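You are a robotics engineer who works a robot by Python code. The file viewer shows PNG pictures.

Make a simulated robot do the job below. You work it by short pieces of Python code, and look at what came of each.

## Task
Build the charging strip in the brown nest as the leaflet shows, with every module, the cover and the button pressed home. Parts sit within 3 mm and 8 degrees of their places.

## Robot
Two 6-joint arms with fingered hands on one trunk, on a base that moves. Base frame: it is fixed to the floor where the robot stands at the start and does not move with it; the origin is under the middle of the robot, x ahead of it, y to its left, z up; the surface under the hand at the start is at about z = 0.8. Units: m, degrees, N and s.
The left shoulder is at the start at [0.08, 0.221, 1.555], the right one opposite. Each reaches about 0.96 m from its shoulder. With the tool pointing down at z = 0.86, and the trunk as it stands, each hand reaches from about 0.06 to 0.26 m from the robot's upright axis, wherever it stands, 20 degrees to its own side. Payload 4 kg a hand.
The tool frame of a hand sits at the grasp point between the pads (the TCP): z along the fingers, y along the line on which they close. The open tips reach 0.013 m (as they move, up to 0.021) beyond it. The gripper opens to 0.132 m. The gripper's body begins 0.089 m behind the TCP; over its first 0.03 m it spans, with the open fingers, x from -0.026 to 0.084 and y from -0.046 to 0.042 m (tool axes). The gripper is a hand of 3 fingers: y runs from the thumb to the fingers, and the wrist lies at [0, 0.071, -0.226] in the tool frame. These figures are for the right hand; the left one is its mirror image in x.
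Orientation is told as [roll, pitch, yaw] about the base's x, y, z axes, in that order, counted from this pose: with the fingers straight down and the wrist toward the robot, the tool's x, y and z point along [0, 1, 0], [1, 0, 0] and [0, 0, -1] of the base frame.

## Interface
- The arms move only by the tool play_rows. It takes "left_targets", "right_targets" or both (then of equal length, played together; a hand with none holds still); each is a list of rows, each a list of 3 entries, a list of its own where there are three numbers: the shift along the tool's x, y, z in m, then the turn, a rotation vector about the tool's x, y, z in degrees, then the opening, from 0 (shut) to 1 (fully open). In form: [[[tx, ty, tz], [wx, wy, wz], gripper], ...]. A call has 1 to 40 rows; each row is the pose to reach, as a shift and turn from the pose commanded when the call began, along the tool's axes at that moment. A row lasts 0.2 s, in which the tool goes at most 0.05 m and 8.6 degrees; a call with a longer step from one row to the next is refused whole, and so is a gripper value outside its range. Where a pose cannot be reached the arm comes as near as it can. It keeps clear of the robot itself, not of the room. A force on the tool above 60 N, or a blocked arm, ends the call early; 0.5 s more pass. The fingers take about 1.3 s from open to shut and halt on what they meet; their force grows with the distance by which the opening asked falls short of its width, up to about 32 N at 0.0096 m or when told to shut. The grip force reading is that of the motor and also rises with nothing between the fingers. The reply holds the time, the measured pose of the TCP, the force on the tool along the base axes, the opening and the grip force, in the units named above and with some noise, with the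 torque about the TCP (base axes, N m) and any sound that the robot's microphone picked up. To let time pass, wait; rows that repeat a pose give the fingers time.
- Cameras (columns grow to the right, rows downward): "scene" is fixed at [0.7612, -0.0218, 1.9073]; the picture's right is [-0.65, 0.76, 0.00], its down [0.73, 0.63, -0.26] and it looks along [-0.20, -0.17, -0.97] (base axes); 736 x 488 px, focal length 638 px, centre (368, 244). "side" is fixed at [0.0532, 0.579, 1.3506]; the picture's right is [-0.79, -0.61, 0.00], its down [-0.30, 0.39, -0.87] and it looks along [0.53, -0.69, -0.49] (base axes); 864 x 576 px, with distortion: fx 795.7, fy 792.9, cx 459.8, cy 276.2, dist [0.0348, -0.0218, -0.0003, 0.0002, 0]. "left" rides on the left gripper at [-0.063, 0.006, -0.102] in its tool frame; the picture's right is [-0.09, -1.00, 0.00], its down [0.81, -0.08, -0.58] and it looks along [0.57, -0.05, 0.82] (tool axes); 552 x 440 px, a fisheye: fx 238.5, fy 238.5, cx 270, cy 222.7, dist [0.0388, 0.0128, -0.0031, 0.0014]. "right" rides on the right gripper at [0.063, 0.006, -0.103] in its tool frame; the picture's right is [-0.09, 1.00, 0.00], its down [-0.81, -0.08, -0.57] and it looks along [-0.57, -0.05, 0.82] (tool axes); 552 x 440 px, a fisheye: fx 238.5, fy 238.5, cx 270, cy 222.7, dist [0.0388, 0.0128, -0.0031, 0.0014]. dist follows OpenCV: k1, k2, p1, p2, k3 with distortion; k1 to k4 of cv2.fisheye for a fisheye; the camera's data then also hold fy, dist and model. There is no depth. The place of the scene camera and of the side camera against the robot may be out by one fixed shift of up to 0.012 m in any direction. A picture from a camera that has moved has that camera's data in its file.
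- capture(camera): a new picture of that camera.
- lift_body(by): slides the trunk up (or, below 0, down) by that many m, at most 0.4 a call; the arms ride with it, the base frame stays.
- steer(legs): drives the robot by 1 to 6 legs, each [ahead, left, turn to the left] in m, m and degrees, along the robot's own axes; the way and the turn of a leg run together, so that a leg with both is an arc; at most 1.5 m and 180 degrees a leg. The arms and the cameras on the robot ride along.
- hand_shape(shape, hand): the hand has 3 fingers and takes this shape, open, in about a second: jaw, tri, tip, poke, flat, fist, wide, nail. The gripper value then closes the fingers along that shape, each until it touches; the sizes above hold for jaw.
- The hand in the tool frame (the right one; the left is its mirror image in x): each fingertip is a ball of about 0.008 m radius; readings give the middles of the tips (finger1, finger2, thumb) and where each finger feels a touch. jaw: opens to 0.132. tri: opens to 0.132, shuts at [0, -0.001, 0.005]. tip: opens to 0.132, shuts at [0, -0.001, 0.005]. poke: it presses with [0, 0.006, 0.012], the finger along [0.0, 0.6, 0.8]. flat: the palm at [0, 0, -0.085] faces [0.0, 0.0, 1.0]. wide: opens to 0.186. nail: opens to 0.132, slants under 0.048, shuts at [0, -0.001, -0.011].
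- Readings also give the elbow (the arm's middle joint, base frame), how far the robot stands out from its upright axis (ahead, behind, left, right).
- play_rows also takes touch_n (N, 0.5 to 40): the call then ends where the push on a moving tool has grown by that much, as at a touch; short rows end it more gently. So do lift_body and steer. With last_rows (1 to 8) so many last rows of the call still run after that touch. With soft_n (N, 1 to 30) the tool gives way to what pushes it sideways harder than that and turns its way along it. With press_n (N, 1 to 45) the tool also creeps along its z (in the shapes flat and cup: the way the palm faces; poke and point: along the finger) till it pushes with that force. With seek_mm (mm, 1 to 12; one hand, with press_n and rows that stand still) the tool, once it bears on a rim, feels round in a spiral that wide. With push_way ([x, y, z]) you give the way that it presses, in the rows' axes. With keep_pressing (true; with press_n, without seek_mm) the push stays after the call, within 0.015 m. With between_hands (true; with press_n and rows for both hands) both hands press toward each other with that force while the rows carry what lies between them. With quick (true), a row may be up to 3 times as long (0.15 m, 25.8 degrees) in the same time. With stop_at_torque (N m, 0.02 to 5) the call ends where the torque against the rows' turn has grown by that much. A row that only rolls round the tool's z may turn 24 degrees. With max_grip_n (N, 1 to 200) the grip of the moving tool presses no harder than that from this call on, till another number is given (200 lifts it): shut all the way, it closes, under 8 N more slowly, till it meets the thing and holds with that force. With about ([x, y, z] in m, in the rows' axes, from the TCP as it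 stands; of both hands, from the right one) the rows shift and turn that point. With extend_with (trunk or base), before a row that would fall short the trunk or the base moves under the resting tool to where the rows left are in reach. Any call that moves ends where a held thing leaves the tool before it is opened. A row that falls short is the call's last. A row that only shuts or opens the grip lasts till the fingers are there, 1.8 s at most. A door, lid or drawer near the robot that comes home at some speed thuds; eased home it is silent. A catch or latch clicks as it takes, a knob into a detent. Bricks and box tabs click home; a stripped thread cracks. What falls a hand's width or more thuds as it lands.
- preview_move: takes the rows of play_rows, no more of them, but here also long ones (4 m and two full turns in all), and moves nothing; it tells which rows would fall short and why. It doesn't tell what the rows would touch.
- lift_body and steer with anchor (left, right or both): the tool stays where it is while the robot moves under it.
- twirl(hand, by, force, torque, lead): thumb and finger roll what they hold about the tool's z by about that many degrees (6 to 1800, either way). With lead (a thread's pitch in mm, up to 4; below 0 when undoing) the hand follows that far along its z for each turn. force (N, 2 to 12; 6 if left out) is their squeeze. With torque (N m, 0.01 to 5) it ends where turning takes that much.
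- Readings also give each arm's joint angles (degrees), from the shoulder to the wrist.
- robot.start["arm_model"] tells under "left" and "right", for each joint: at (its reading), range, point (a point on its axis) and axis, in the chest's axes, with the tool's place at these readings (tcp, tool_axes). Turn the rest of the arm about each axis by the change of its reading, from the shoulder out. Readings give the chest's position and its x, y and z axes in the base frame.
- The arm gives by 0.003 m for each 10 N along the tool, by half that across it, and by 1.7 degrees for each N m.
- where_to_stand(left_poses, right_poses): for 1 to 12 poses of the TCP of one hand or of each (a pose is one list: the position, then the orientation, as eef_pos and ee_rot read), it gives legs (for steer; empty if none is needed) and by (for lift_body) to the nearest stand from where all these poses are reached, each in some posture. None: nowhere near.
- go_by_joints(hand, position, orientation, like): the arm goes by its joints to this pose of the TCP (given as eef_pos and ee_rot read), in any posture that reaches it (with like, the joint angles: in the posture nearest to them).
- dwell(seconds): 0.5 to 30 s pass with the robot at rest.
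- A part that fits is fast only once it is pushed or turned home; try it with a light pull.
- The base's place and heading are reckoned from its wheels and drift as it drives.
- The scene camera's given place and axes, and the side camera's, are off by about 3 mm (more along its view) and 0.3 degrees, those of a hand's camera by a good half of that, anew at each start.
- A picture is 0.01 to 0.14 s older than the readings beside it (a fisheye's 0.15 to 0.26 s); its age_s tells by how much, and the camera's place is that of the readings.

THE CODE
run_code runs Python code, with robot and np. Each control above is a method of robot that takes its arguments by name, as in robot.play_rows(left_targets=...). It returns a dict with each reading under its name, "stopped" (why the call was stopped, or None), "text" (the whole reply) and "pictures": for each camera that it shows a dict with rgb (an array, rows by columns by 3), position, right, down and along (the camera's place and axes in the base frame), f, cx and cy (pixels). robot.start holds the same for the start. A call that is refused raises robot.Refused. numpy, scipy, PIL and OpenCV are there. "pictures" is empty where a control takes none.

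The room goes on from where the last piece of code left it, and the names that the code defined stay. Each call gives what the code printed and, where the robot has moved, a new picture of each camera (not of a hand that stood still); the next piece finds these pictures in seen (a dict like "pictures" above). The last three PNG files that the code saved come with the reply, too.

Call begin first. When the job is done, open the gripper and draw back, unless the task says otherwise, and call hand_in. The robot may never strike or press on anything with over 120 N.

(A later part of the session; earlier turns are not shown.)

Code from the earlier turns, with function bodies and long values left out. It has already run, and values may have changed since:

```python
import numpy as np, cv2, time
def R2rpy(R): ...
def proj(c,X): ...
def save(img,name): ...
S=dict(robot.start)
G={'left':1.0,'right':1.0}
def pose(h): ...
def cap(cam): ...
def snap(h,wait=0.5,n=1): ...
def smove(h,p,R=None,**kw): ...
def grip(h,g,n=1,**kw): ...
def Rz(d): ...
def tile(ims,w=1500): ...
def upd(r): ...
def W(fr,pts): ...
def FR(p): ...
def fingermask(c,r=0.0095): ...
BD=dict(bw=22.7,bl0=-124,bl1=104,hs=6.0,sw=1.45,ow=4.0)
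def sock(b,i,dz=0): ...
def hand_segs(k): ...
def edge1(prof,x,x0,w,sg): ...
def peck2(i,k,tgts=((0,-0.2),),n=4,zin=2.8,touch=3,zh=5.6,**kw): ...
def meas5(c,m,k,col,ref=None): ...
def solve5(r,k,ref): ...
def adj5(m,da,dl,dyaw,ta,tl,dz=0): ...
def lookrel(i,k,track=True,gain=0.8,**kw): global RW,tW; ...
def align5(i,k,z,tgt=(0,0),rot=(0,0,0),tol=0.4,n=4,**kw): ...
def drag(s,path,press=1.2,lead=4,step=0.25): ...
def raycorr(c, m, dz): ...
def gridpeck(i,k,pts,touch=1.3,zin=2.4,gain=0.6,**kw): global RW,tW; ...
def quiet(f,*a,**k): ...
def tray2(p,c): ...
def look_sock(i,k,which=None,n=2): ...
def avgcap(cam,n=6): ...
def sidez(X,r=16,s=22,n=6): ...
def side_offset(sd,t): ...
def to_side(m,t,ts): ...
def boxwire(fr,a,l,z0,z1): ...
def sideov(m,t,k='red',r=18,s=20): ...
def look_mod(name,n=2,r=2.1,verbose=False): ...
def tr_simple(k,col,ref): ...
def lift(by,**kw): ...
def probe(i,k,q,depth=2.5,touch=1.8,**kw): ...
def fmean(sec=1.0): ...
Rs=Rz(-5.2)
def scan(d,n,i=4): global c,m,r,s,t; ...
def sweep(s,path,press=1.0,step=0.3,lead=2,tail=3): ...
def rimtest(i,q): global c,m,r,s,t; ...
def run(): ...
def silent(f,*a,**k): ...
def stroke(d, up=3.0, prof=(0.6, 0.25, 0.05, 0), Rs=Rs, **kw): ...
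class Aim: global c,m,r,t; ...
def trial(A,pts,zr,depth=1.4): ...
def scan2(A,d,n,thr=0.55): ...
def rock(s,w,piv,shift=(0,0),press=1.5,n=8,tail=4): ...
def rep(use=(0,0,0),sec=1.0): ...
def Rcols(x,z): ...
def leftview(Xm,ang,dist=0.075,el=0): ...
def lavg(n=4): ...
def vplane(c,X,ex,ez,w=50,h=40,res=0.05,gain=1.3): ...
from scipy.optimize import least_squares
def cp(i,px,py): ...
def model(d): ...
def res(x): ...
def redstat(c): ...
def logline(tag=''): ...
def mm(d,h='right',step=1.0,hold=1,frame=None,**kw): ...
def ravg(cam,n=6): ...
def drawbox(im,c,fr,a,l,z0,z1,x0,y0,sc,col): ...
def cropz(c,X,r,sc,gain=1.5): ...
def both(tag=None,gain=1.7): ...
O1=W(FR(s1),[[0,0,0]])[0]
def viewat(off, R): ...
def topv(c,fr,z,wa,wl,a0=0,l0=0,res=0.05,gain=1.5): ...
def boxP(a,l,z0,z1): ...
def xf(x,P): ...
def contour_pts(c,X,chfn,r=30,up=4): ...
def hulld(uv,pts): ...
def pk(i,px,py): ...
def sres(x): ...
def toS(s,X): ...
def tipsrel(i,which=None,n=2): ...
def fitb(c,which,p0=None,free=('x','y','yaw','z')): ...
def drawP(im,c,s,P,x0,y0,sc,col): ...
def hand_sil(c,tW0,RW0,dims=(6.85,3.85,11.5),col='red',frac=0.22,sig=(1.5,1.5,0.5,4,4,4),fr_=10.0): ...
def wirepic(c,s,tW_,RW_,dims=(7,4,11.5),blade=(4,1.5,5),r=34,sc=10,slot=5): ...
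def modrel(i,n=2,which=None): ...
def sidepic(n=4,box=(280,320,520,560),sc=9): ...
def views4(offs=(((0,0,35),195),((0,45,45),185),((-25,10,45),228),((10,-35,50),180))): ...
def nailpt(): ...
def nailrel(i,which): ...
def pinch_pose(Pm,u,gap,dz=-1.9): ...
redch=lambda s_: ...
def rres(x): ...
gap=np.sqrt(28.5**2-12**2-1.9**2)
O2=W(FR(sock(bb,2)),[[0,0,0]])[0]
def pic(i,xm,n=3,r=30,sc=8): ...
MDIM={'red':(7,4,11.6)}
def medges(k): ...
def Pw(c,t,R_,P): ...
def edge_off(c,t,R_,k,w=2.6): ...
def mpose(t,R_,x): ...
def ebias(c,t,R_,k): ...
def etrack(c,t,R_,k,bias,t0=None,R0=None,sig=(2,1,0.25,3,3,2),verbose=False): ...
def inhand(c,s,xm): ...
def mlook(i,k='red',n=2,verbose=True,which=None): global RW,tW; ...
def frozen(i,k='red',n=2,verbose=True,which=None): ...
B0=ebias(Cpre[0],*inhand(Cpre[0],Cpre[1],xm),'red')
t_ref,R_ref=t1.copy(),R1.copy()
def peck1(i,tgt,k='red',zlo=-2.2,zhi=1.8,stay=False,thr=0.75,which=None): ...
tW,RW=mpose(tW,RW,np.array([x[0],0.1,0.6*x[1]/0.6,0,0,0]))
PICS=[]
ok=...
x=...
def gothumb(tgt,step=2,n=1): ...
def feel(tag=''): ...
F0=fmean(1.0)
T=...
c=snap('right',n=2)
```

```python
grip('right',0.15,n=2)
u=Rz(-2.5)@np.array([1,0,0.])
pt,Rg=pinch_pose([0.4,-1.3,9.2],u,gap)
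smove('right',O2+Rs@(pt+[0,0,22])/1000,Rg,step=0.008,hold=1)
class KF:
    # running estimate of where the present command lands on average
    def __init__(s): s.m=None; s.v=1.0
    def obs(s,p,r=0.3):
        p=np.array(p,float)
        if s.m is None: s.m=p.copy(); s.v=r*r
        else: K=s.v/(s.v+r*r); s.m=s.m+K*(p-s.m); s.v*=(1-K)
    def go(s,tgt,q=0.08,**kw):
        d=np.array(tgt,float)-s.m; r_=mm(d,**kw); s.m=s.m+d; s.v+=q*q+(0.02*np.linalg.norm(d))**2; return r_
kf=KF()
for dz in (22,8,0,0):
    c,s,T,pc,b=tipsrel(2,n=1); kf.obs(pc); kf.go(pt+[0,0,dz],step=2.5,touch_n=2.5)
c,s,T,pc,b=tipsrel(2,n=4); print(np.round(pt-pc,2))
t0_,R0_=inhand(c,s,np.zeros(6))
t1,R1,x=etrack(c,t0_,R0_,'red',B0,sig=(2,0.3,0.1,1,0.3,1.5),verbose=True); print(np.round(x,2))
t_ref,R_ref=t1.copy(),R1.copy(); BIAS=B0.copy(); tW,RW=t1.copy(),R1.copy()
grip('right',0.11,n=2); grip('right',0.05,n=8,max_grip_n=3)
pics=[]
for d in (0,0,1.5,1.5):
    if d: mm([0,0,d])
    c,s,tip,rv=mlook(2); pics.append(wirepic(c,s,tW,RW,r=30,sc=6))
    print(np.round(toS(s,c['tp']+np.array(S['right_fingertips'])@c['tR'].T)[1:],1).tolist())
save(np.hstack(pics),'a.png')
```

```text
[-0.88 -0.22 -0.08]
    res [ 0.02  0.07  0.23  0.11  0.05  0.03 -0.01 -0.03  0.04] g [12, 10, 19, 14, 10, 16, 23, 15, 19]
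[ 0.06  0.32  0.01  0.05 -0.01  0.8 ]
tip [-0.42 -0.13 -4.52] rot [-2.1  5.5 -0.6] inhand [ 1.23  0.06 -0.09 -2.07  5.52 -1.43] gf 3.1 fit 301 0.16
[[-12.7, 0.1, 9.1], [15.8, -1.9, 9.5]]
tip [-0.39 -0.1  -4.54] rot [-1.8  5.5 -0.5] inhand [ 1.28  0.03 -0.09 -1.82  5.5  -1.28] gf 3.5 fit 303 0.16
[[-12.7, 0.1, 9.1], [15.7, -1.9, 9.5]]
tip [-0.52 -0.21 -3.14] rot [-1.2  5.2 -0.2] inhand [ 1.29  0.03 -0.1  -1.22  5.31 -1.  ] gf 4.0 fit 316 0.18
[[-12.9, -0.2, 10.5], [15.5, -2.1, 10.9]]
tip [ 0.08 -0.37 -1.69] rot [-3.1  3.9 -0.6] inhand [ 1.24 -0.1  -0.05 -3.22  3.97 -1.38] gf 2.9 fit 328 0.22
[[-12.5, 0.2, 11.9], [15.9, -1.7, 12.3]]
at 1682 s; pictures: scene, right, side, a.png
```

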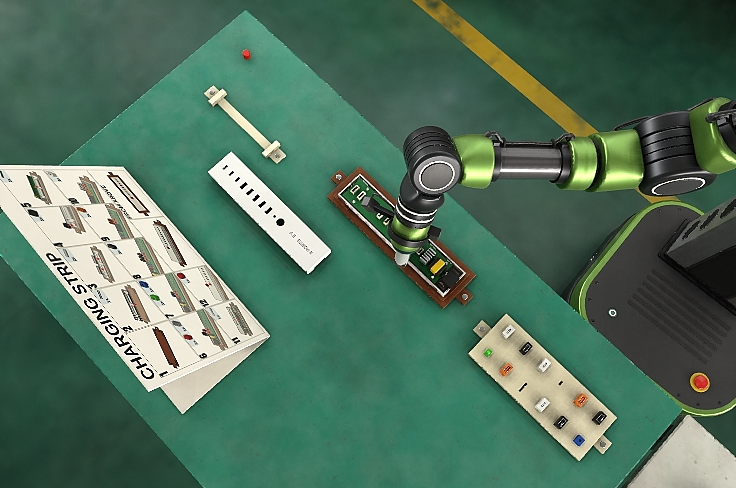

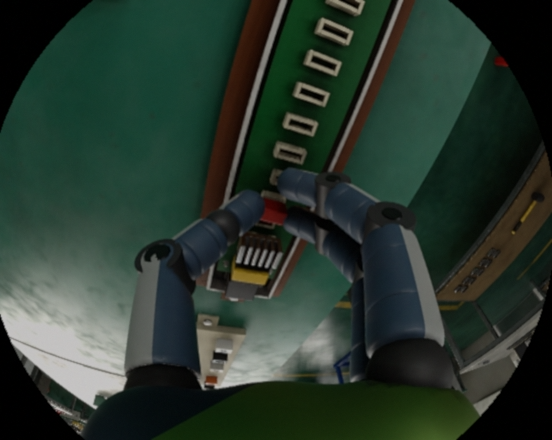

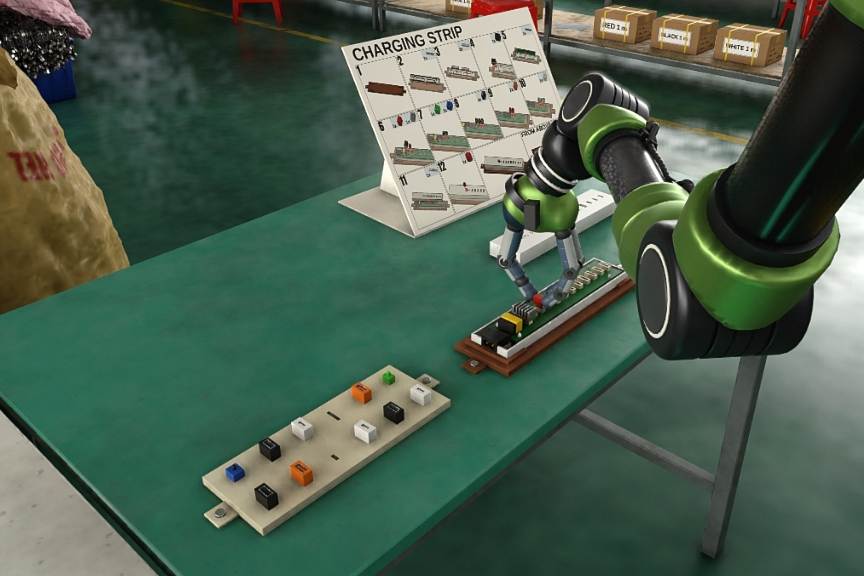

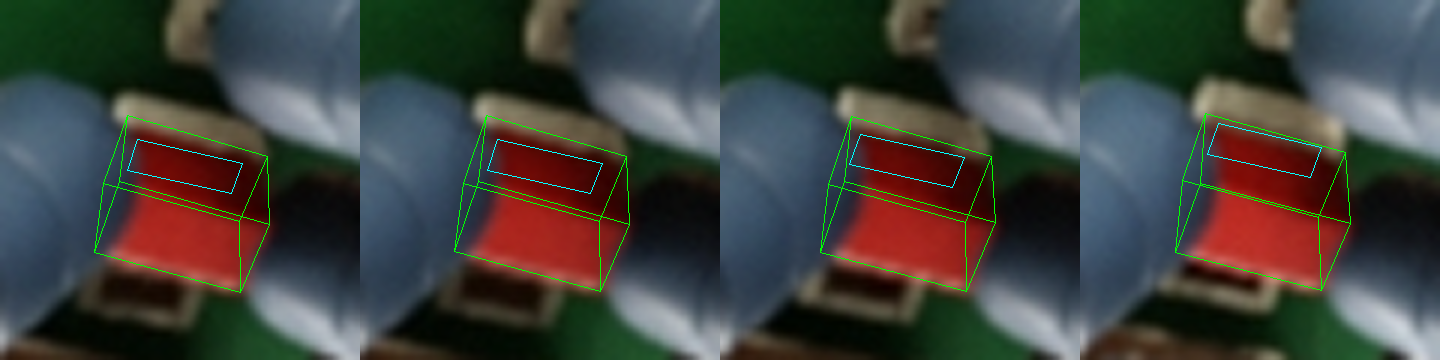

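```python
mm([0,0,-2.8],touch_n=1.5); grip('right',0.14,n=3)
def seated(c,s,k,B,x0=np.zeros(6)):
    t0_,R0_=inhand(c,s,x0)
    t1,R1,x=etrack(c,t0_,R0_,k,B,sig=(2,0.3,0.1,1,0.3,1.5))
    return t1,R1,x
kf=KF()
for it in range(8):
    c,s,T,pc,b=tipsrel(2,n=2); t1,R1,x=seated(c,s,'red',B0); kf.obs(pc)
    pt,_=pinch_pose([x[0]+0.5,-1.2,9.2],u,gap); e=pt-pc; print(np.round(x,2),np.round(e,2))
    if abs(e[0])<0.25 and abs(e[1])<0.45 and abs(e[2])<0.6: break
    kf.go(pt+np.random.uniform(-0.05,0.05,3))
t_ref,R_ref=t1.copy(),R1.copy(); BIAS=B0.copy(); tW,RW=t1.copy(),R1.copy()
grip('right',0.11,n=2); grip('right',0.055,n=8,max_grip_n=3)
pics=[]
for d in (0,1.5,1.5):
    if d: mm([0,0,d])
    c,s,tip,rv=mlook(2); pics.append(wirepic(c,s,tW,RW,r=30,sc=6))
    print(np.round(toS(s,c['tp']+np.array(S['right_fingertips'])@c['tR'].T)[1:],1).tolist())
save(np.hstack(pics),'a.png')
```

```text
[ 0.15  0.38  0.01  0.01 -0.    1.61] [ 0.02 -0.12 -0.92]
[ 0.11  0.4   0.01  0.22 -0.01  1.21] [-0.13  0.25  0.45]
tip [-0.46  0.45 -5.16] rot [-0.5  0.6  0.3] inhand [-0.16  0.06 -0.08 -0.68  0.63 -0.98] gf 3.3 fit 314 0.19
[[-15.1, -1.0, 9.1], [13.9, -2.2, 8.2]]
tip [-1.22  0.11 -3.83] rot [-2.1  3.  -0. ] inhand [ 0.08 -0.07 -0.09 -2.31  2.89 -1.28] gf 2.9 fit 314 0.22
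[[-14.2, -0.6, 10.2], [14.1, -2.0, 9.7]]
tip [-0.97 -0.07 -2.03] rot [-3.6  2.8 -0.1] inhand [-0.05 -0.09 -0.04 -3.79  2.75 -1.3 ] gf 3.4 fit 323 0.22
[[-13.9, -0.4, 11.9], [14.2, -1.7, 12.1]]
at 1692 s; pictures: scene, side, a.png
```

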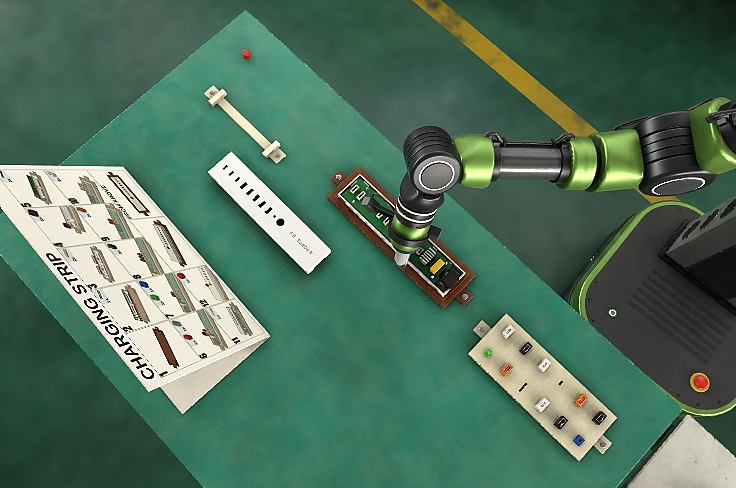

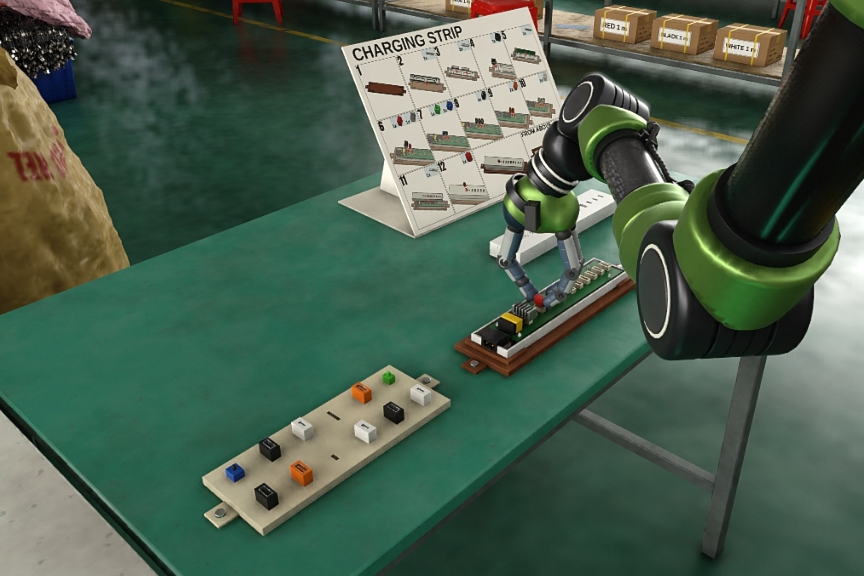

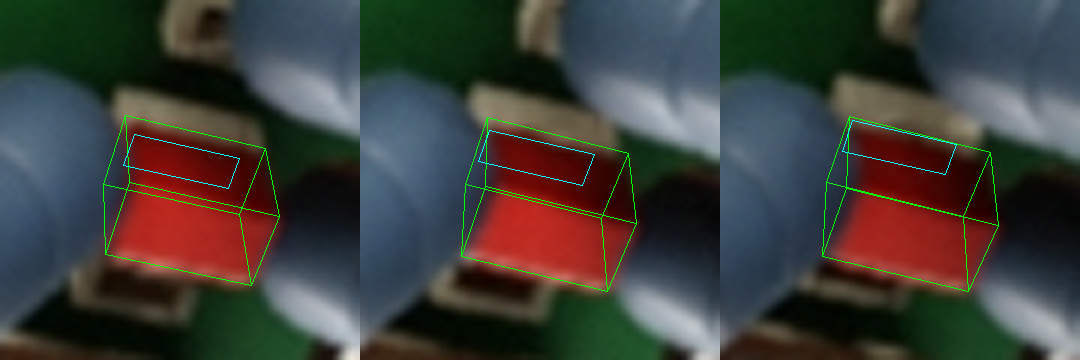

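```python
tW,RW=mpose(t_ref,R_ref,np.array([-0.05,-0.02,-0.05,-1.8,1.8,-1.25]))
mm([0,0,4.5],step=1.5); c,s,tip,rv,x=frozen(2); BIAS=ebias(c,tW,RW,'red')
kf=KF(); kf.obs(tip+[0,-15.03,0]); kf.go([0,0,2.2],step=2.5)
def pecks(i,k,aims,kf,zhi=1.6,zlo=-2.3,touch=1.0,which=None,follow=True):
    global tW,RW,BIAS
    for tg in aims:
        c,s,tip,rv,x0=frozen(i,k,verbose=False,n=1,which=which); kf.obs(tip)
        da=x0[0] if follow else 0; dz=x0[1]/0.6 if follow else 0
        kf.go([tg[0]-da,tg[1],zhi-dz],step=2)
        c,s,tip0,rv,x0=frozen(i,k,verbose=False,n=1,which=which); kf.obs(tip0)
        r_=kf.go([tg[0]-da,tg[1],zlo-dz],step=0.55,touch_n=touch,hold=1); stp=bool(r_['stopped'])
        c=cap('right'); c['tp'],c['tR']=pose('right'); fingermask(c)
        b=fitb(c,range(i+1,min(12,i+9)) if which is None else which); s=sock(b,i); tip=toS(s,c['tp']+c['tR']@(tW+RW@np.array([0,0,-0.005])))
        if stp:
            mm([0,0,zhi-dz-tip[2]+0.3],step=2,hold=0); kf.m[2]=zhi-dz; kf.v+=0.2**2
        _,_,x=etrack(c,tW,RW,k,BIAS,tW,RW)
        print(i,'aim',tg,'from',np.round(tip0,2),'to',np.round(tip,2),'drift0',np.round(x0[:2],2),'drift',np.round(x,1),'blocked' if stp else 'FREE?')
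        PICS.append(wirepic(c,s,tW,RW,dims=MDIM[k],r=30,sc=6,slot=BD['a%d'%min(i,4)]))
        if not stp:
            F=Rs.T@(fmean(0.8)-F0); print('   F',np.round(F,2))
            if F[2]<0.7 and x[1]-x0[1]<0.45: return True
            kf.go([tg[0]-da,tg[1],zhi-dz],step=2)
    return False
F0=fmean(1.2); PICS=[]
ok=pecks(1,'red',[(0,0),(0.25,0),(-0.25,0),(0,0),(0.5,0),(-0.5,0)],kf)
print(ok); save(tile(PICS),'a.png')
```

```text
tip [-1.17  0.23  1.95] rot [-1.6  1.9  0. ] drift [ 0.07 -0.08 -0.04 -2.46 -0.05 -2.46] gf 3.3 fit 336 0.19
STOPPED: stopped in row 7 (right hand): the force on the tool changed by as much as was asked; the commanded pose now lies on the row's line, as far along as the tool got
Traceback (most recent call last):
  File "code198", line 26, in <module>
    ok=pecks(1,'red',[(0,0),(0.25,0),(-0.25,0),(0,0),(0.5,0),(-0.5,0)],kf)
  File "code198", line 13, in pecks
    c=cap('right'); c['tp'],c['tR']=pose('right'); fingermask(c)
                                                   ~~~~~~~~~~^^^
  File "code29", line 18, in fingermask
    for i,t in enumerate(c['tips']):
                         ~^^^^^^^^
KeyError: 'tips'
at 1700 s; pictures: scene, right, side
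```

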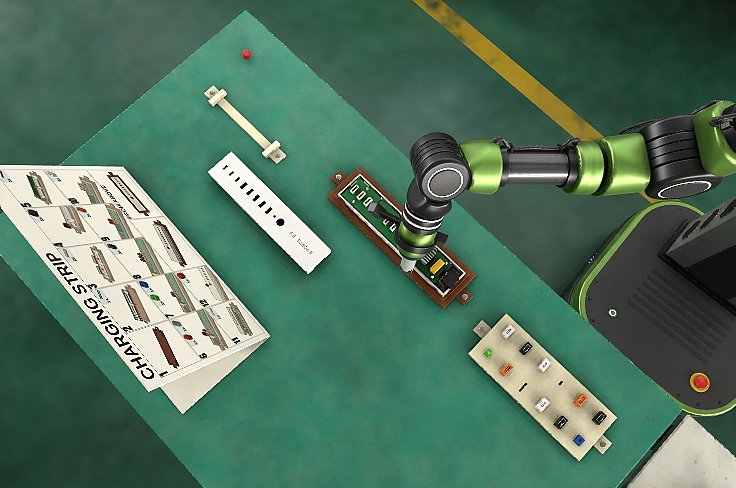

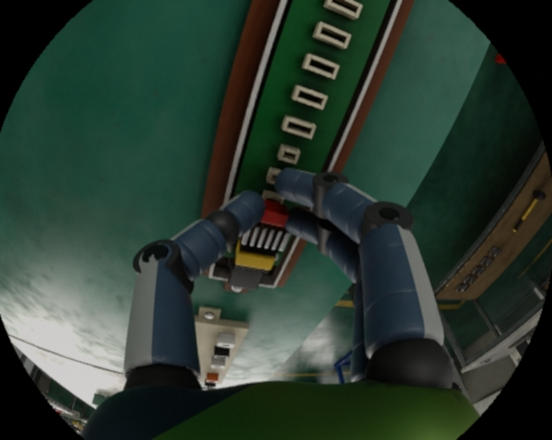

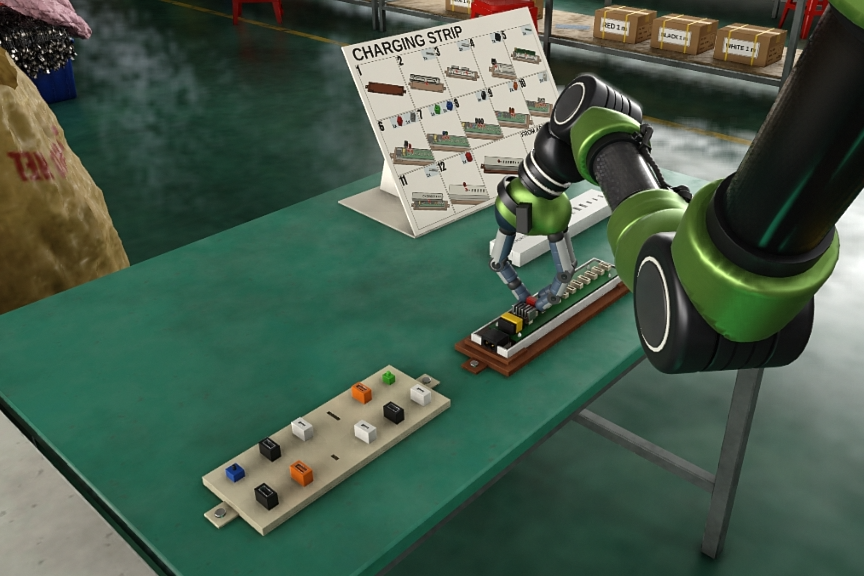

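```python
c,s,tip,rv,x=frozen(1,n=1)
mm([0,0,2.2-tip[2]],step=2,hold=0)
def play(h,rows,**kw):
    r=robot.play_rows(**{h+'_targets':rows},**kw); upd(r); G[h]=rows[-1][2]
    if r.get('stopped') and 'changed by as much as was asked' not in r['stopped']: print('STOPPED:',r['stopped'])
    return r
def pecks(i,k,aims,kf,zhi=1.6,zlo=-2.3,touch=1.0,which=None,follow=True):
    for tg in aims:
        c,s,tip,rv,x0=frozen(i,k,verbose=False,n=1,which=which); kf.obs(tip)
        da=x0[0] if follow else 0; dz=x0[1]/0.6 if follow else 0
        kf.go([tg[0]-da,tg[1],zhi-dz],step=2)
        c,s,tip0,rv,x0=frozen(i,k,verbose=False,n=1,which=which); kf.obs(tip0)
        r_=kf.go([tg[0]-da,tg[1],zlo-dz],step=0.55,touch_n=touch,hold=1); stp=bool(r_['stopped'])
        c=snap('right',wait=0.5,n=1) if not stp else dict(cap('right'),tp=pose('right')[0],tR=pose('right')[1],tips=c['tips'])
        b=fitb(c,range(i+1,min(12,i+9)) if which is None else which); s=sock(b,i); tip=toS(s,c['tp']+c['tR']@(tW+RW@np.array([0,0,-0.005])))
        if stp:
            mm([0,0,zhi-dz-tip[2]+0.3],step=2,hold=0); kf.m[2]=zhi-dz; kf.v+=0.15**2
        _,_,x=etrack(c,tW,RW,k,BIAS,tW,RW)
        print(i,'aim',tg,'from',np.round(tip0,2),'to',np.round(tip,2),'drift0',np.round(x0[:2],2),'drift',np.round(x,1),'blocked' if stp else 'FREE?')
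        PICS.append(wirepic(c,s,tW,RW,dims=MDIM[k],r=30,sc=6,slot=BD['a%d'%min(i,4)]))
        if not stp:
            F=Rs.T@(fmean(0.8)-F0); print('   F',np.round(F,2))
            if F[2]<0.7 and x[1]-x0[1]<0.45: return True
            kf.go([tg[0]-da,tg[1],zhi-dz],step=2)
    return False
kf=KF(); PICS=[]
ok=pecks(1,'red',[(0,0),(0.25,0),(-0.25,0),(0.5,0),(-0.5,0)],kf)
print(ok); save(tile(PICS),'a.png')
```

```text
tip [-0.12  0.26  0.12] rot [-1.6  1.9  0. ] drift [-0.16  0.18  0.05  0.26 -1.3   0.53] gf 3.1 fit 292 0.19
1 aim (0, 0) from [ 0.17 -0.29  1.7 ] to [-0.52  0.01 -1.23] drift0 [-0.05  0.02] drift [ 1.7  0.8  0.1  2.2 -4.6 -0.3] FREE?
   F [0.14 0.01 0.63]
1 aim (0.25, 0) from [-1.76  0.42  0.37] to [-0.72 -2.1   1.27] drift0 [1.96 0.79] drift [ 1.7  1.  -0.   2.6 -4.6 -0.9] blocked
1 aim (-0.25, 0) from [-1.46 -0.25 -2.65] to [-0.2  -0.17 -3.24] drift0 [1.43 2.11] drift [ 0.   2.5  0.2 -0.9 -4.6 -0.9] blocked
1 aim (0.5, 0) from [ 0.08 -0.19 -4.62] to [-1.01  0.59 -3.38] drift0 [0.58 3.34] drift [ 1.4  2.1  0.2 -0.4 -4.3 -1.3] blocked
1 aim (-0.5, 0) from [-0.97 -0.19 -4.65] to [ 0.22 -1.76 -1.54] drift0 [0.38 3.25] drift [ 0.4  2.8  0.1  0.7 -4.8 -1.6] blocked
False
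at 1722 s; pictures: scene, right, side, a.png
```

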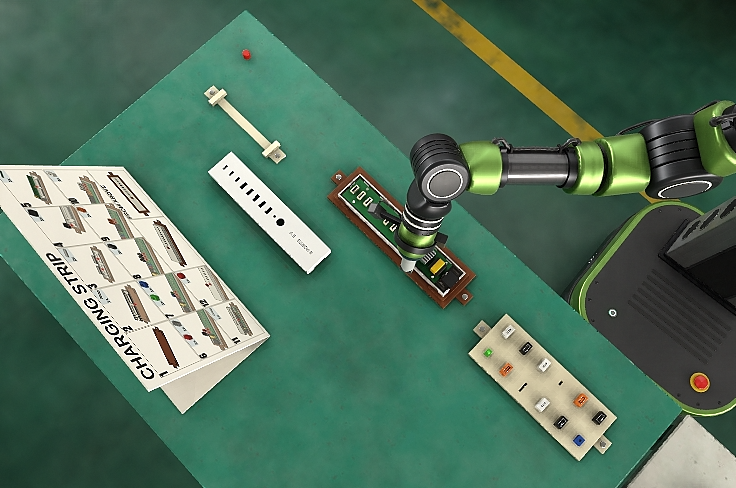

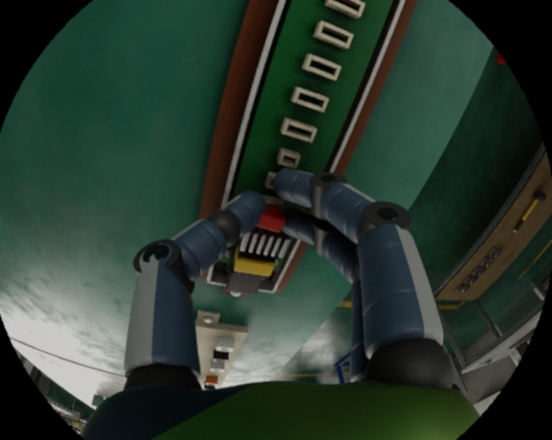

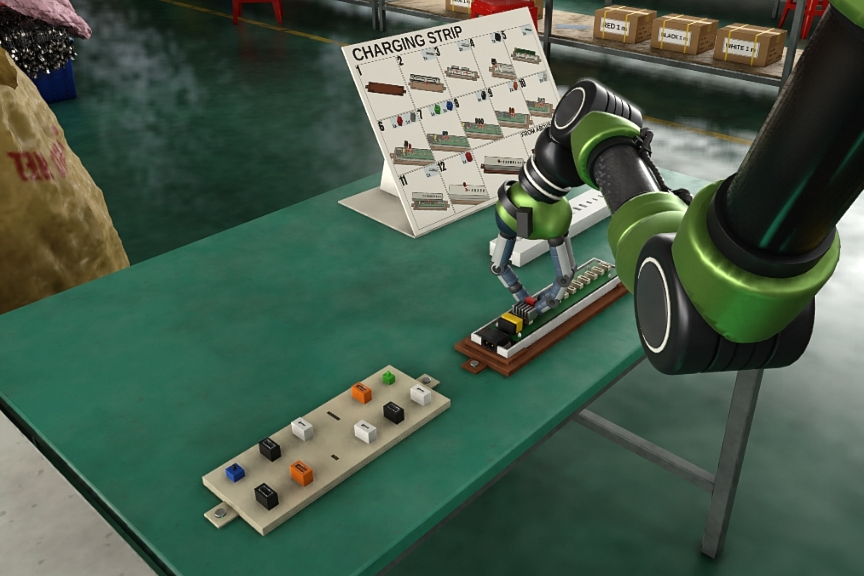

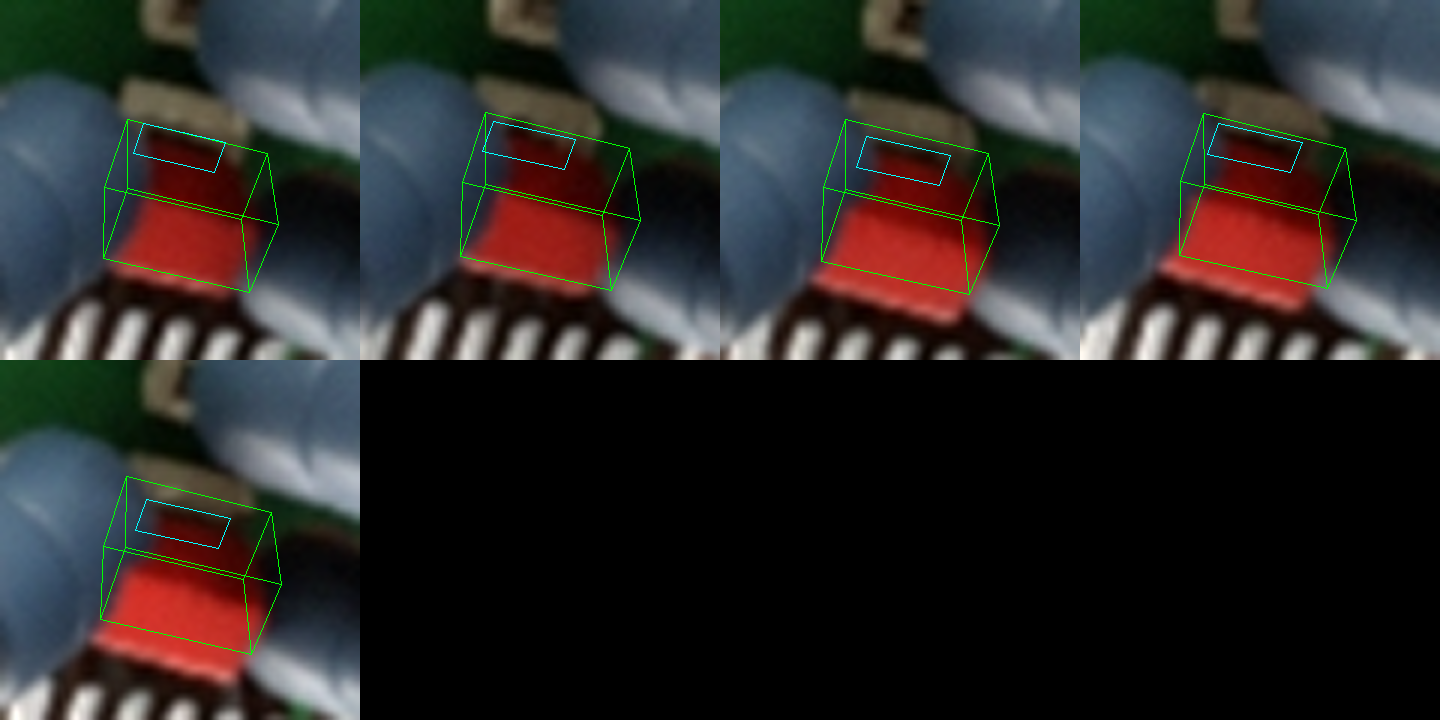

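```python
r=robot.dwell(seconds=0.5); upd(r); print(Rs.T@(np.array(r['right_mean force'])-F0),r['right_fingertips'],r.get('right_touch'),r['right_grasp_force'])
fr_=[both()]
mm([0,-0.5,3],step=1.5); fr_.append(both())
r=robot.dwell(seconds=0.5); upd(r); print(Rs.T@(np.array(r['right_mean force'])-F0),r['right_fingertips'],r.get('right_touch'),r['right_grasp_force'])
mm([0,-14.5,2],step=2.5); fr_.append(both())
r=robot.dwell(seconds=0.5); upd(r); print(Rs.T@(np.array(r['right_mean force'])-F0),r['right_fingertips'],r.get('right_touch'),r['right_grasp_force'])
c,s,tip,rv,x=frozen(2,n=3)
save(np.hstack(fr_),'a.png')
save(np.hstack([wirepic(c,s,tW,RW,r=30,sc=12),sidepic(8,sc=18)]),'b.png')
```

```text
[ 0.4147 -0.4744  2.34  ] [[0.0115, 0.0095, 0.0044], [-0.012, 0.011, 0.0033], [-0.0002, -0.0123, 0.0029]] [[0.0105, 0.007, 0.0135], [-0.0081, 0.0044, 0.0037], [-0.0021, -0.0083, 0.0025]] 3.2
[ 0.3531  0.2028 -0.13  ] [[0.0115, 0.0095, 0.0044], [-0.0121, 0.0107, 0.0055], [-0.0002, -0.0123, 0.0029]] [None, [-0.0078, 0.0051, 0.0036], [-0.0018, -0.0069, 0.003]] 3.4
[ 0.22  0.01 -0.16] [[0.0115, 0.0095, 0.0044], [-0.0115, 0.0111, 0.0043], [-0.0002, -0.0123, 0.0029]] [None, [-0.0079, 0.0052, 0.0036], [-0.0019, -0.0072, 0.0034]] 3.5
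tip [-1.19  0.11 -2.41] rot [-1.6  1.8 -0.1] drift [ 0.47  3.37  0.17  0.08 -4.45 -0.75] gf 2.5 fit 322 0.22
at 1727 s; pictures: scene, right, side, a.png, b.png
```

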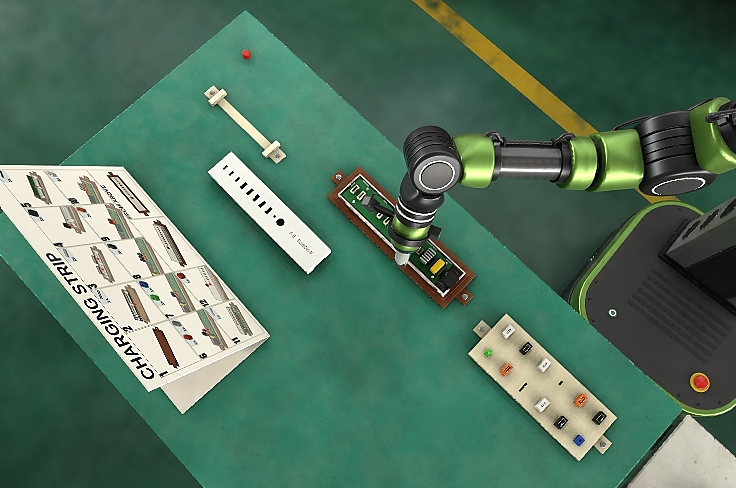

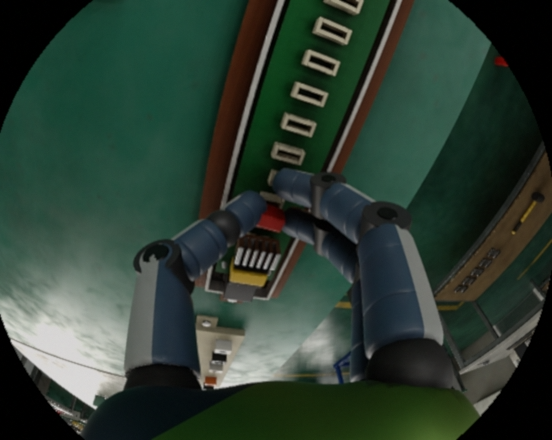

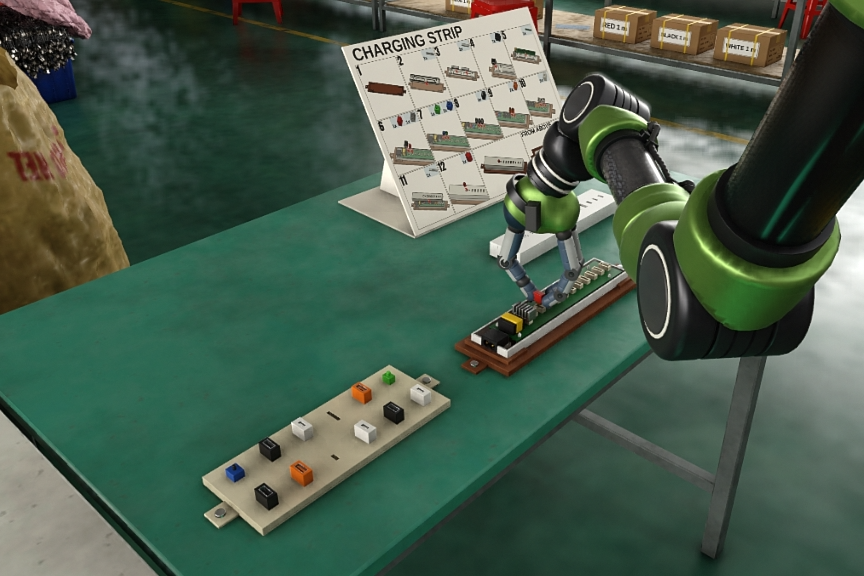

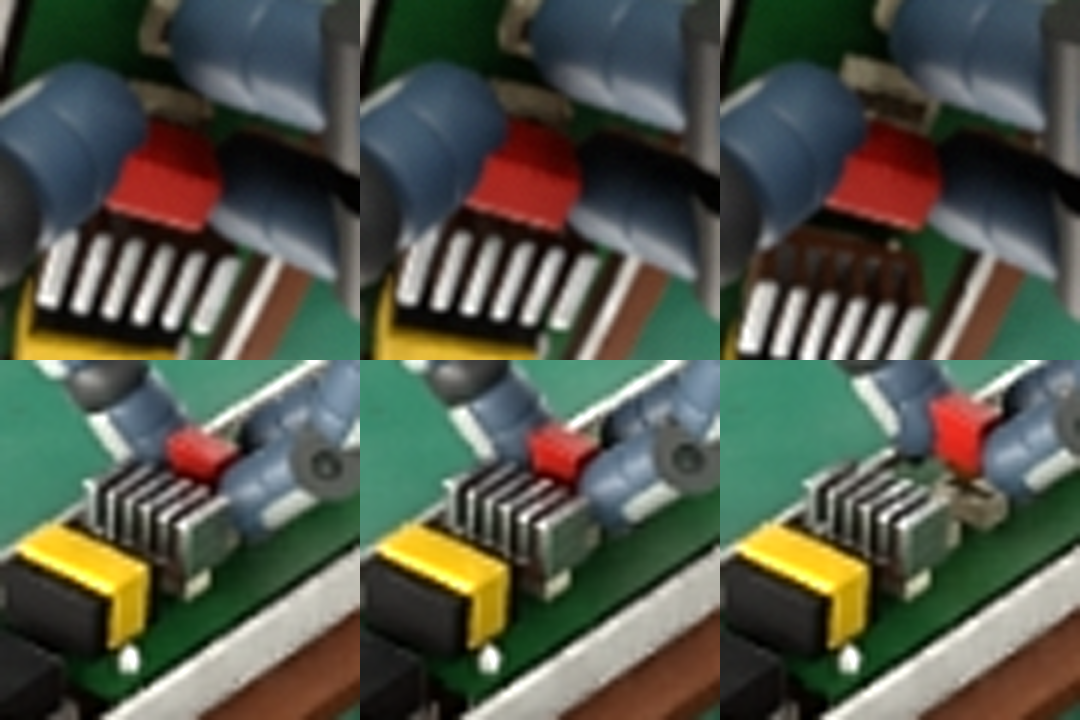

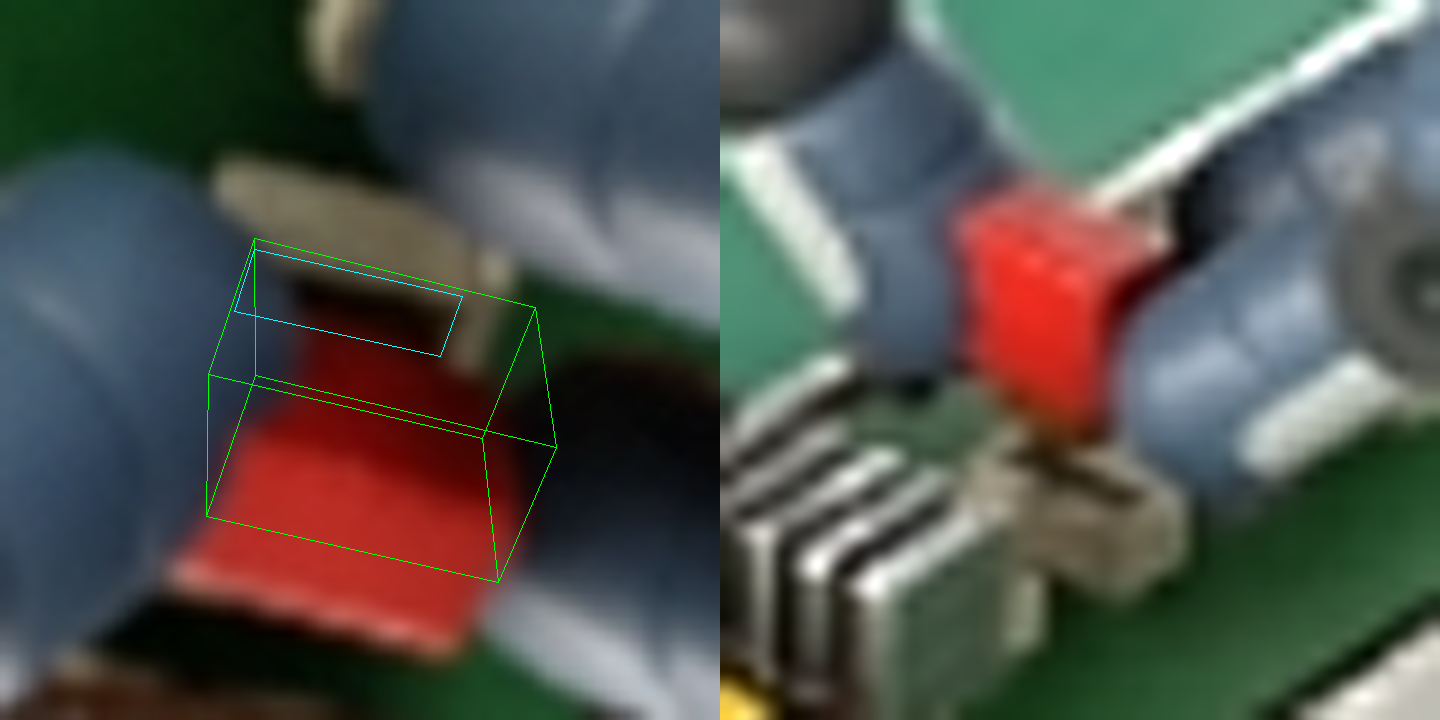

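```python
SDc=ravg('side',8)
X_=c['tp']+c['tR']@(tW+RW@np.array([0,0,0.003])); _,x0,y0=cropz(c,X_,30,12)
s2f=s
seat=[((1,-1,1),690,168),((-1,-1,1),828,215),((-1,1,1),760,258),((1,1,1),622,205),((-1,1,0),755,378),((1,1,0),630,325)]
D=np.array([7,4,11.6])
sh=np.array([np.array([(px+.5)/16-.5+495,(py+.5)/16-.5+285])-proj(SDc,W(FR(s2f),[np.array(k)*D+[-0.47,0.09,0]]))[0] for k,px,py in seat]); print(np.round(sh,2)); SH=sh.mean(0)
ro=[((-1,-1,1),532,505),((-1,1,1),457,664),((1,1,1),163,578)]
so=[((1,-1,1),1025,172),((-1,-1,1),1175,255),((-1,1,1),1100,290),((1,1,1),950,212),((-1,1,0),1088,440),((1,1,0),975,375)]
def f(x):
    o=[]
    for k,px,py in ro: o+=list((proj(c,W(FR(s2f),xf(x,np.array([np.array(k)*D]))))[0]-[(px+.5)/12-.5+x0,(py+.5)/12-.5+y0])/0.4)
    for k,px,py in so: o+=list((proj(SDc,W(FR(s2f),xf(x,np.array([np.array(k)*D]))))[0]+SH-[(px-720+.5)/18-.5+520,(py+.5)/18-.5+280])/0.45)
    uv=proj(c,W(FR(s2f),xf(x,np.array([[7,-4,0],[-7,-4,0.]])))); d=uv[1]-uv[0]; n=np.array([-d[1],d[0]])/np.linalg.norm(d)
    for px,py in ((330,318),(450,352)): o.append(((np.array([(px+.5)/12-.5+x0,(py+.5)/12-.5+y0])-uv[0])@n-0.7)/0.4)
    return np.array(o)
sol=least_squares(f,[0,0,7,0,0,0]); xq=sol.x; print(np.round(xq,2),np.std(sol.fun),np.round(np.sqrt(np.diag(np.linalg.inv(sol.jac.T@sol.jac))),2))
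print('tip',np.round(xf(xq,np.array([[0,0,-5.]])),2))
print(np.round(toS(s2f,c['tp']+np.array(S['right_fingertips'])@c['tR'].T),1))
tn,Rn=inhand(c,s2f,xq)
save(wirepic(c,s2f,tn,Rn,r=30,sc=12),'a.png')
```

```text
[[ -0.78  -8.66]
 [ -1.19  -9.76]
 [ -1.42  -9.58]
 [ -1.    -8.82]
 [ -1.25 -10.09]
 [ -0.08  -9.29]]
[ 0.8   0.73  7.09 -1.87  1.28 -3.47] 1.370922123237664 [0.25 0.23 0.19 1.35 1.32 1.03]
tip [[0.68 0.57 2.1 ]]
[[ -2.3 -21.1  11.5]
 [-12.4  -0.4  12.3]
 [ 13.6  -2.1  11.9]]
at 1727 s; pictures: a.png
```

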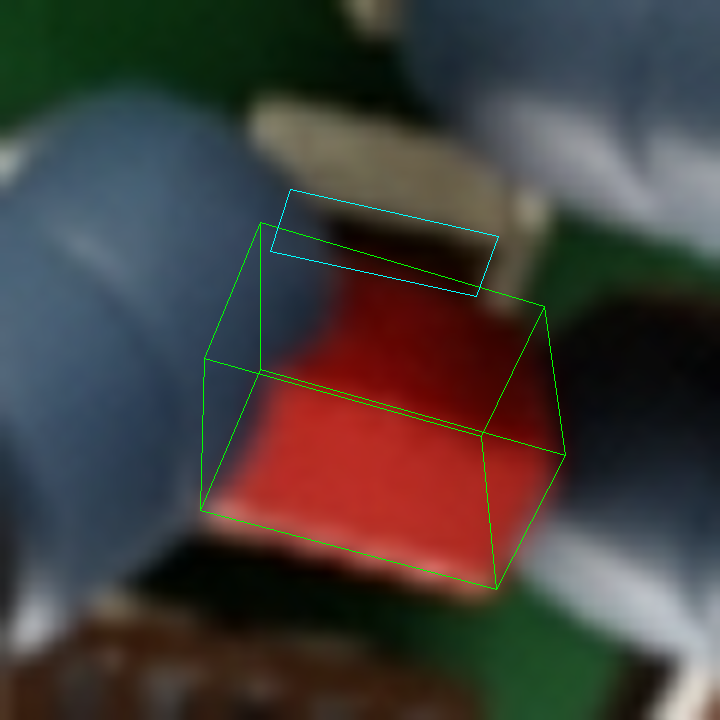

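```python
tW,RW=tn,Rn; BIAS=ebias(c,tW,RW,'red')
def turn(w,about_tool,d=(0,0,0),n=4,h='right',**kw):
    # w: degrees about the socket frame's axes, about a point given in the tool frame (m)
    Rc=pose(h)[1]; wt=Rc.T@(Rs@np.array(w,float)); v=Rc.T@(Rs@np.array(d,float))/1000
    n=max(n,int(np.ceil(np.linalg.norm(w)/4)))
    rows=[[list(map(float,v*(j+1)/n)),list(map(float,wt*(j+1)/n)),G[h]] for j in range(n)]
    return play(h,rows+rows[-1:],about=list(map(float,about_tool)),**kw)
tipT=lambda: tW+RW@np.array([0,0,-0.005])
turn([-7,0,3],tipT(),d=[-0.5,-0.5,0.3])
kf=KF()
for it in range(2):
    c,s,tip,rv,x=frozen(2,n=1); kf.obs(tip); kf.go([0,-0.1,1.5])
c,s,tip,rv,x=frozen(2,n=1); kf.obs(tip)
r_=kf.go([0,-0.1,-2.6],step=0.7,touch_n=1.3); print(r_['stopped'],r_.get('right_touch'))
c,s,tip,rv,x=frozen(2,n=1); print(Rs.T@(fmean(0.5)-F0),S.get('right_touch'))
save(np.hstack([wirepic(c,s,tW,RW,r=30,sc=12),sidepic(5,sc=18)]),'b.png')
```

```text
tip [ 0.62 -0.62  3.37] rot [-8.9  1.2 -0.6] drift [-0.07  0.12 -0.07 -0.9   0.51 -0.94] gf 3.0 fit 347 0.17
tip [-0.39 -0.24  1.06] rot [-8.9  1.2 -0.6] drift [ 0.02  0.08 -0.01 -0.84 -0.65 -1.26] gf 2.6 fit 346 0.16
tip [-0.31 -0.25  1.2 ] rot [-8.9  1.2 -0.6] drift [-0.04  0.07 -0.02 -0.86 -0.29 -1.06] gf 3.1 fit 346 0.17
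None [None, [-0.0082, 0.005, 0.0043], [-0.0019, -0.0079, 0.0025]]
tip [-0.4   0.22 -2.44] rot [-8.9  1.1 -0.6] drift [-0.02  0.09 -0.02 -2.63 -0.32 -0.86] gf 2.9 fit 335 0.18
[-0.2518  0.7804  0.48  ] [[0.0086, 0.0069, 0.0127], [-0.0079, 0.0055, 0.0042], [-0.0028, -0.0067, 0.0024]]
at 1734 s; pictures: scene, right, side, b.png
```

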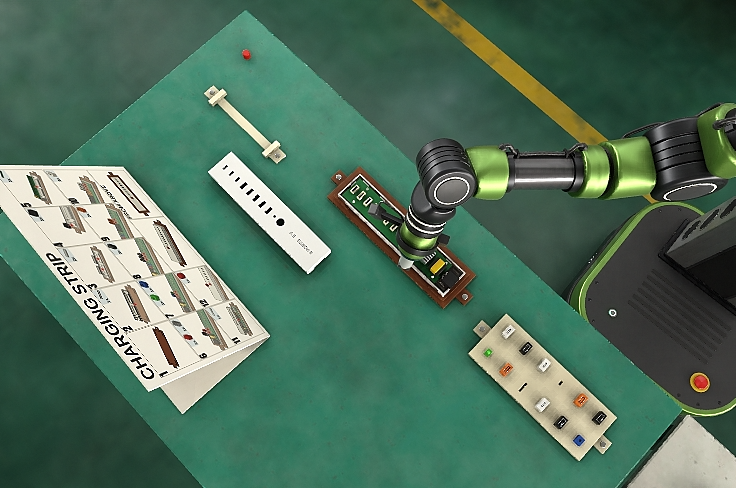

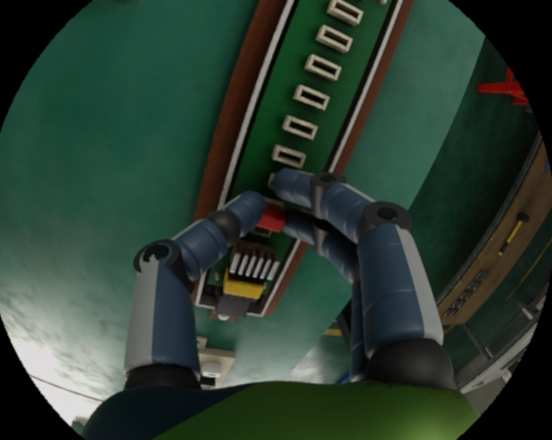

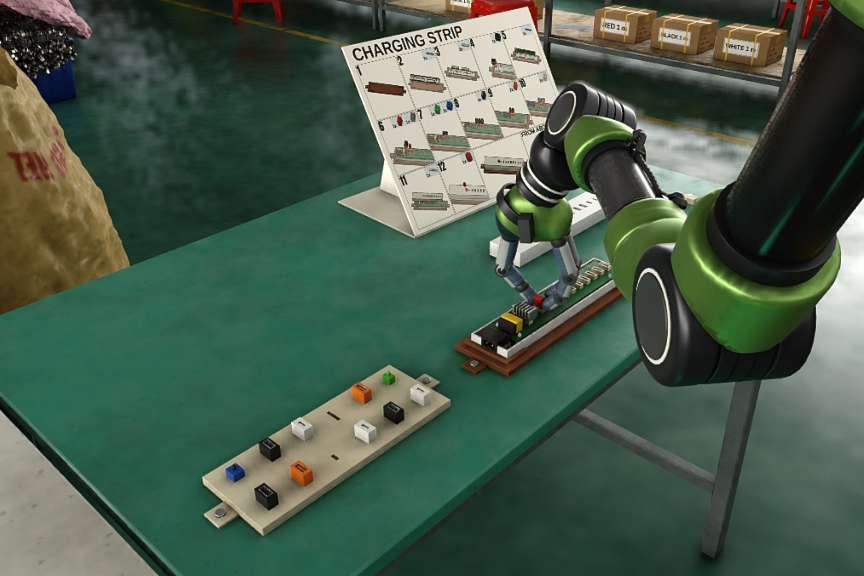

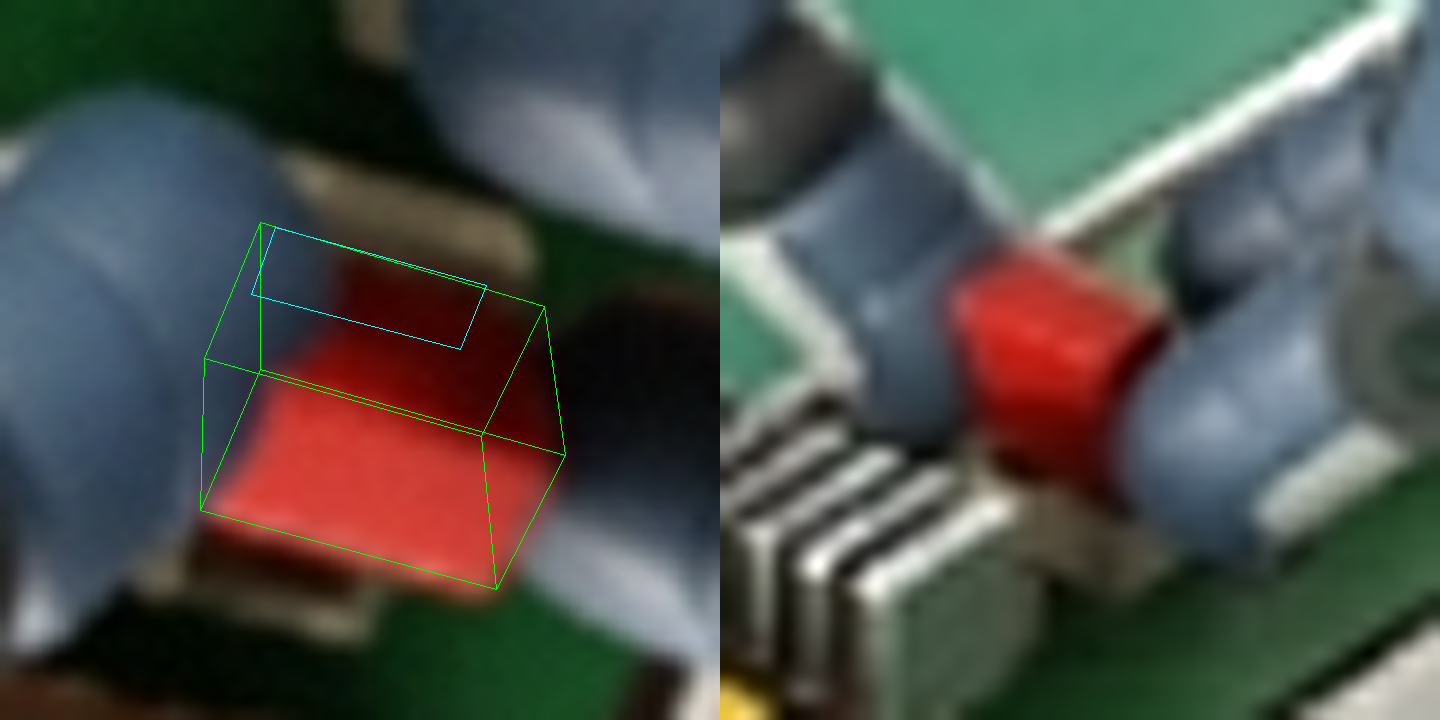

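```python
mm([0,0,-0.6]); grip('right',0.15,n=3); mm([0,0,5],step=2)
u=Rz(-1.5)@np.array([1,0,0.]); gap2=np.sqrt(26.5**2-12**2-1.5**2)
pt,Rg=pinch_pose([0.4,-0.9,8.6],u,gap2,dz=-1.5); print(R2rpy(Rg))
smove('right',O2+Rs@pt/1000,Rg,step=0.002,astep=3,hold=1)
kf=KF()
for it in range(10):
    c,s,T,pc,b=tipsrel(2,n=2); t1,R1,x=seated(c,s,'red',B0); kf.obs(pc)
    pt,_=pinch_pose([x[0]+0.4,-0.8,8.6],u,gap2,dz=-1.5); e=pt-pc; print(np.round(x,2),np.round(e,2))
    if abs(e[0])<0.25 and abs(e[1])<0.45 and abs(e[2])<0.5: break
    kf.go(pt+np.random.uniform(-0.05,0.05,3))
t_ref,R_ref=t1.copy(),R1.copy(); BIAS=B0.copy(); tW,RW=t1.copy(),R1.copy(); Cpre3=(c,s,t1,R1)
pics=[wirepic(c,s,tW,RW,r=26,sc=7)]
grip('right',0.11,n=2); grip('right',0.0,n=8,max_grip_n=4)
for j in range(3):
    r=robot.dwell(seconds=2); upd(r); c,s,T,pc,b=tipsrel(2,n=2); pics.append(wirepic(c,s,tW,RW,r=26,sc=7))
    print(np.round(T[1:],1).tolist(),r['right_grasp_force'],np.round(Rs.T@(np.array(r['right_mean force'])-F0),2))
save(np.hstack(pics),'a.png')
```

```text
[  -1.473    -2.8916 -159.6907]
[ 0.64  0.2  -0.    0.01 -0.02 -0.08] [ 1.04  0.11 -0.35]
[ 0.6   0.16 -0.   -0.07 -0.01  0.16] [ 0.13  0.17 -0.42]
[[-15.0, -2.1, 8.8], [13.4, -1.4, 8.0]] 3.7 [-1.84 -0.69  0.36]
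[[-15.0, -2.1, 8.8], [13.4, -1.4, 8.0]] 3.7 [-2.55 -0.73  0.05]
[[-15.1, -2.1, 8.8], [13.4, -1.4, 8.0]] 4.4 [-2.78 -0.68  0.1 ]
at 1751 s; pictures: scene, right, side, a.png
```

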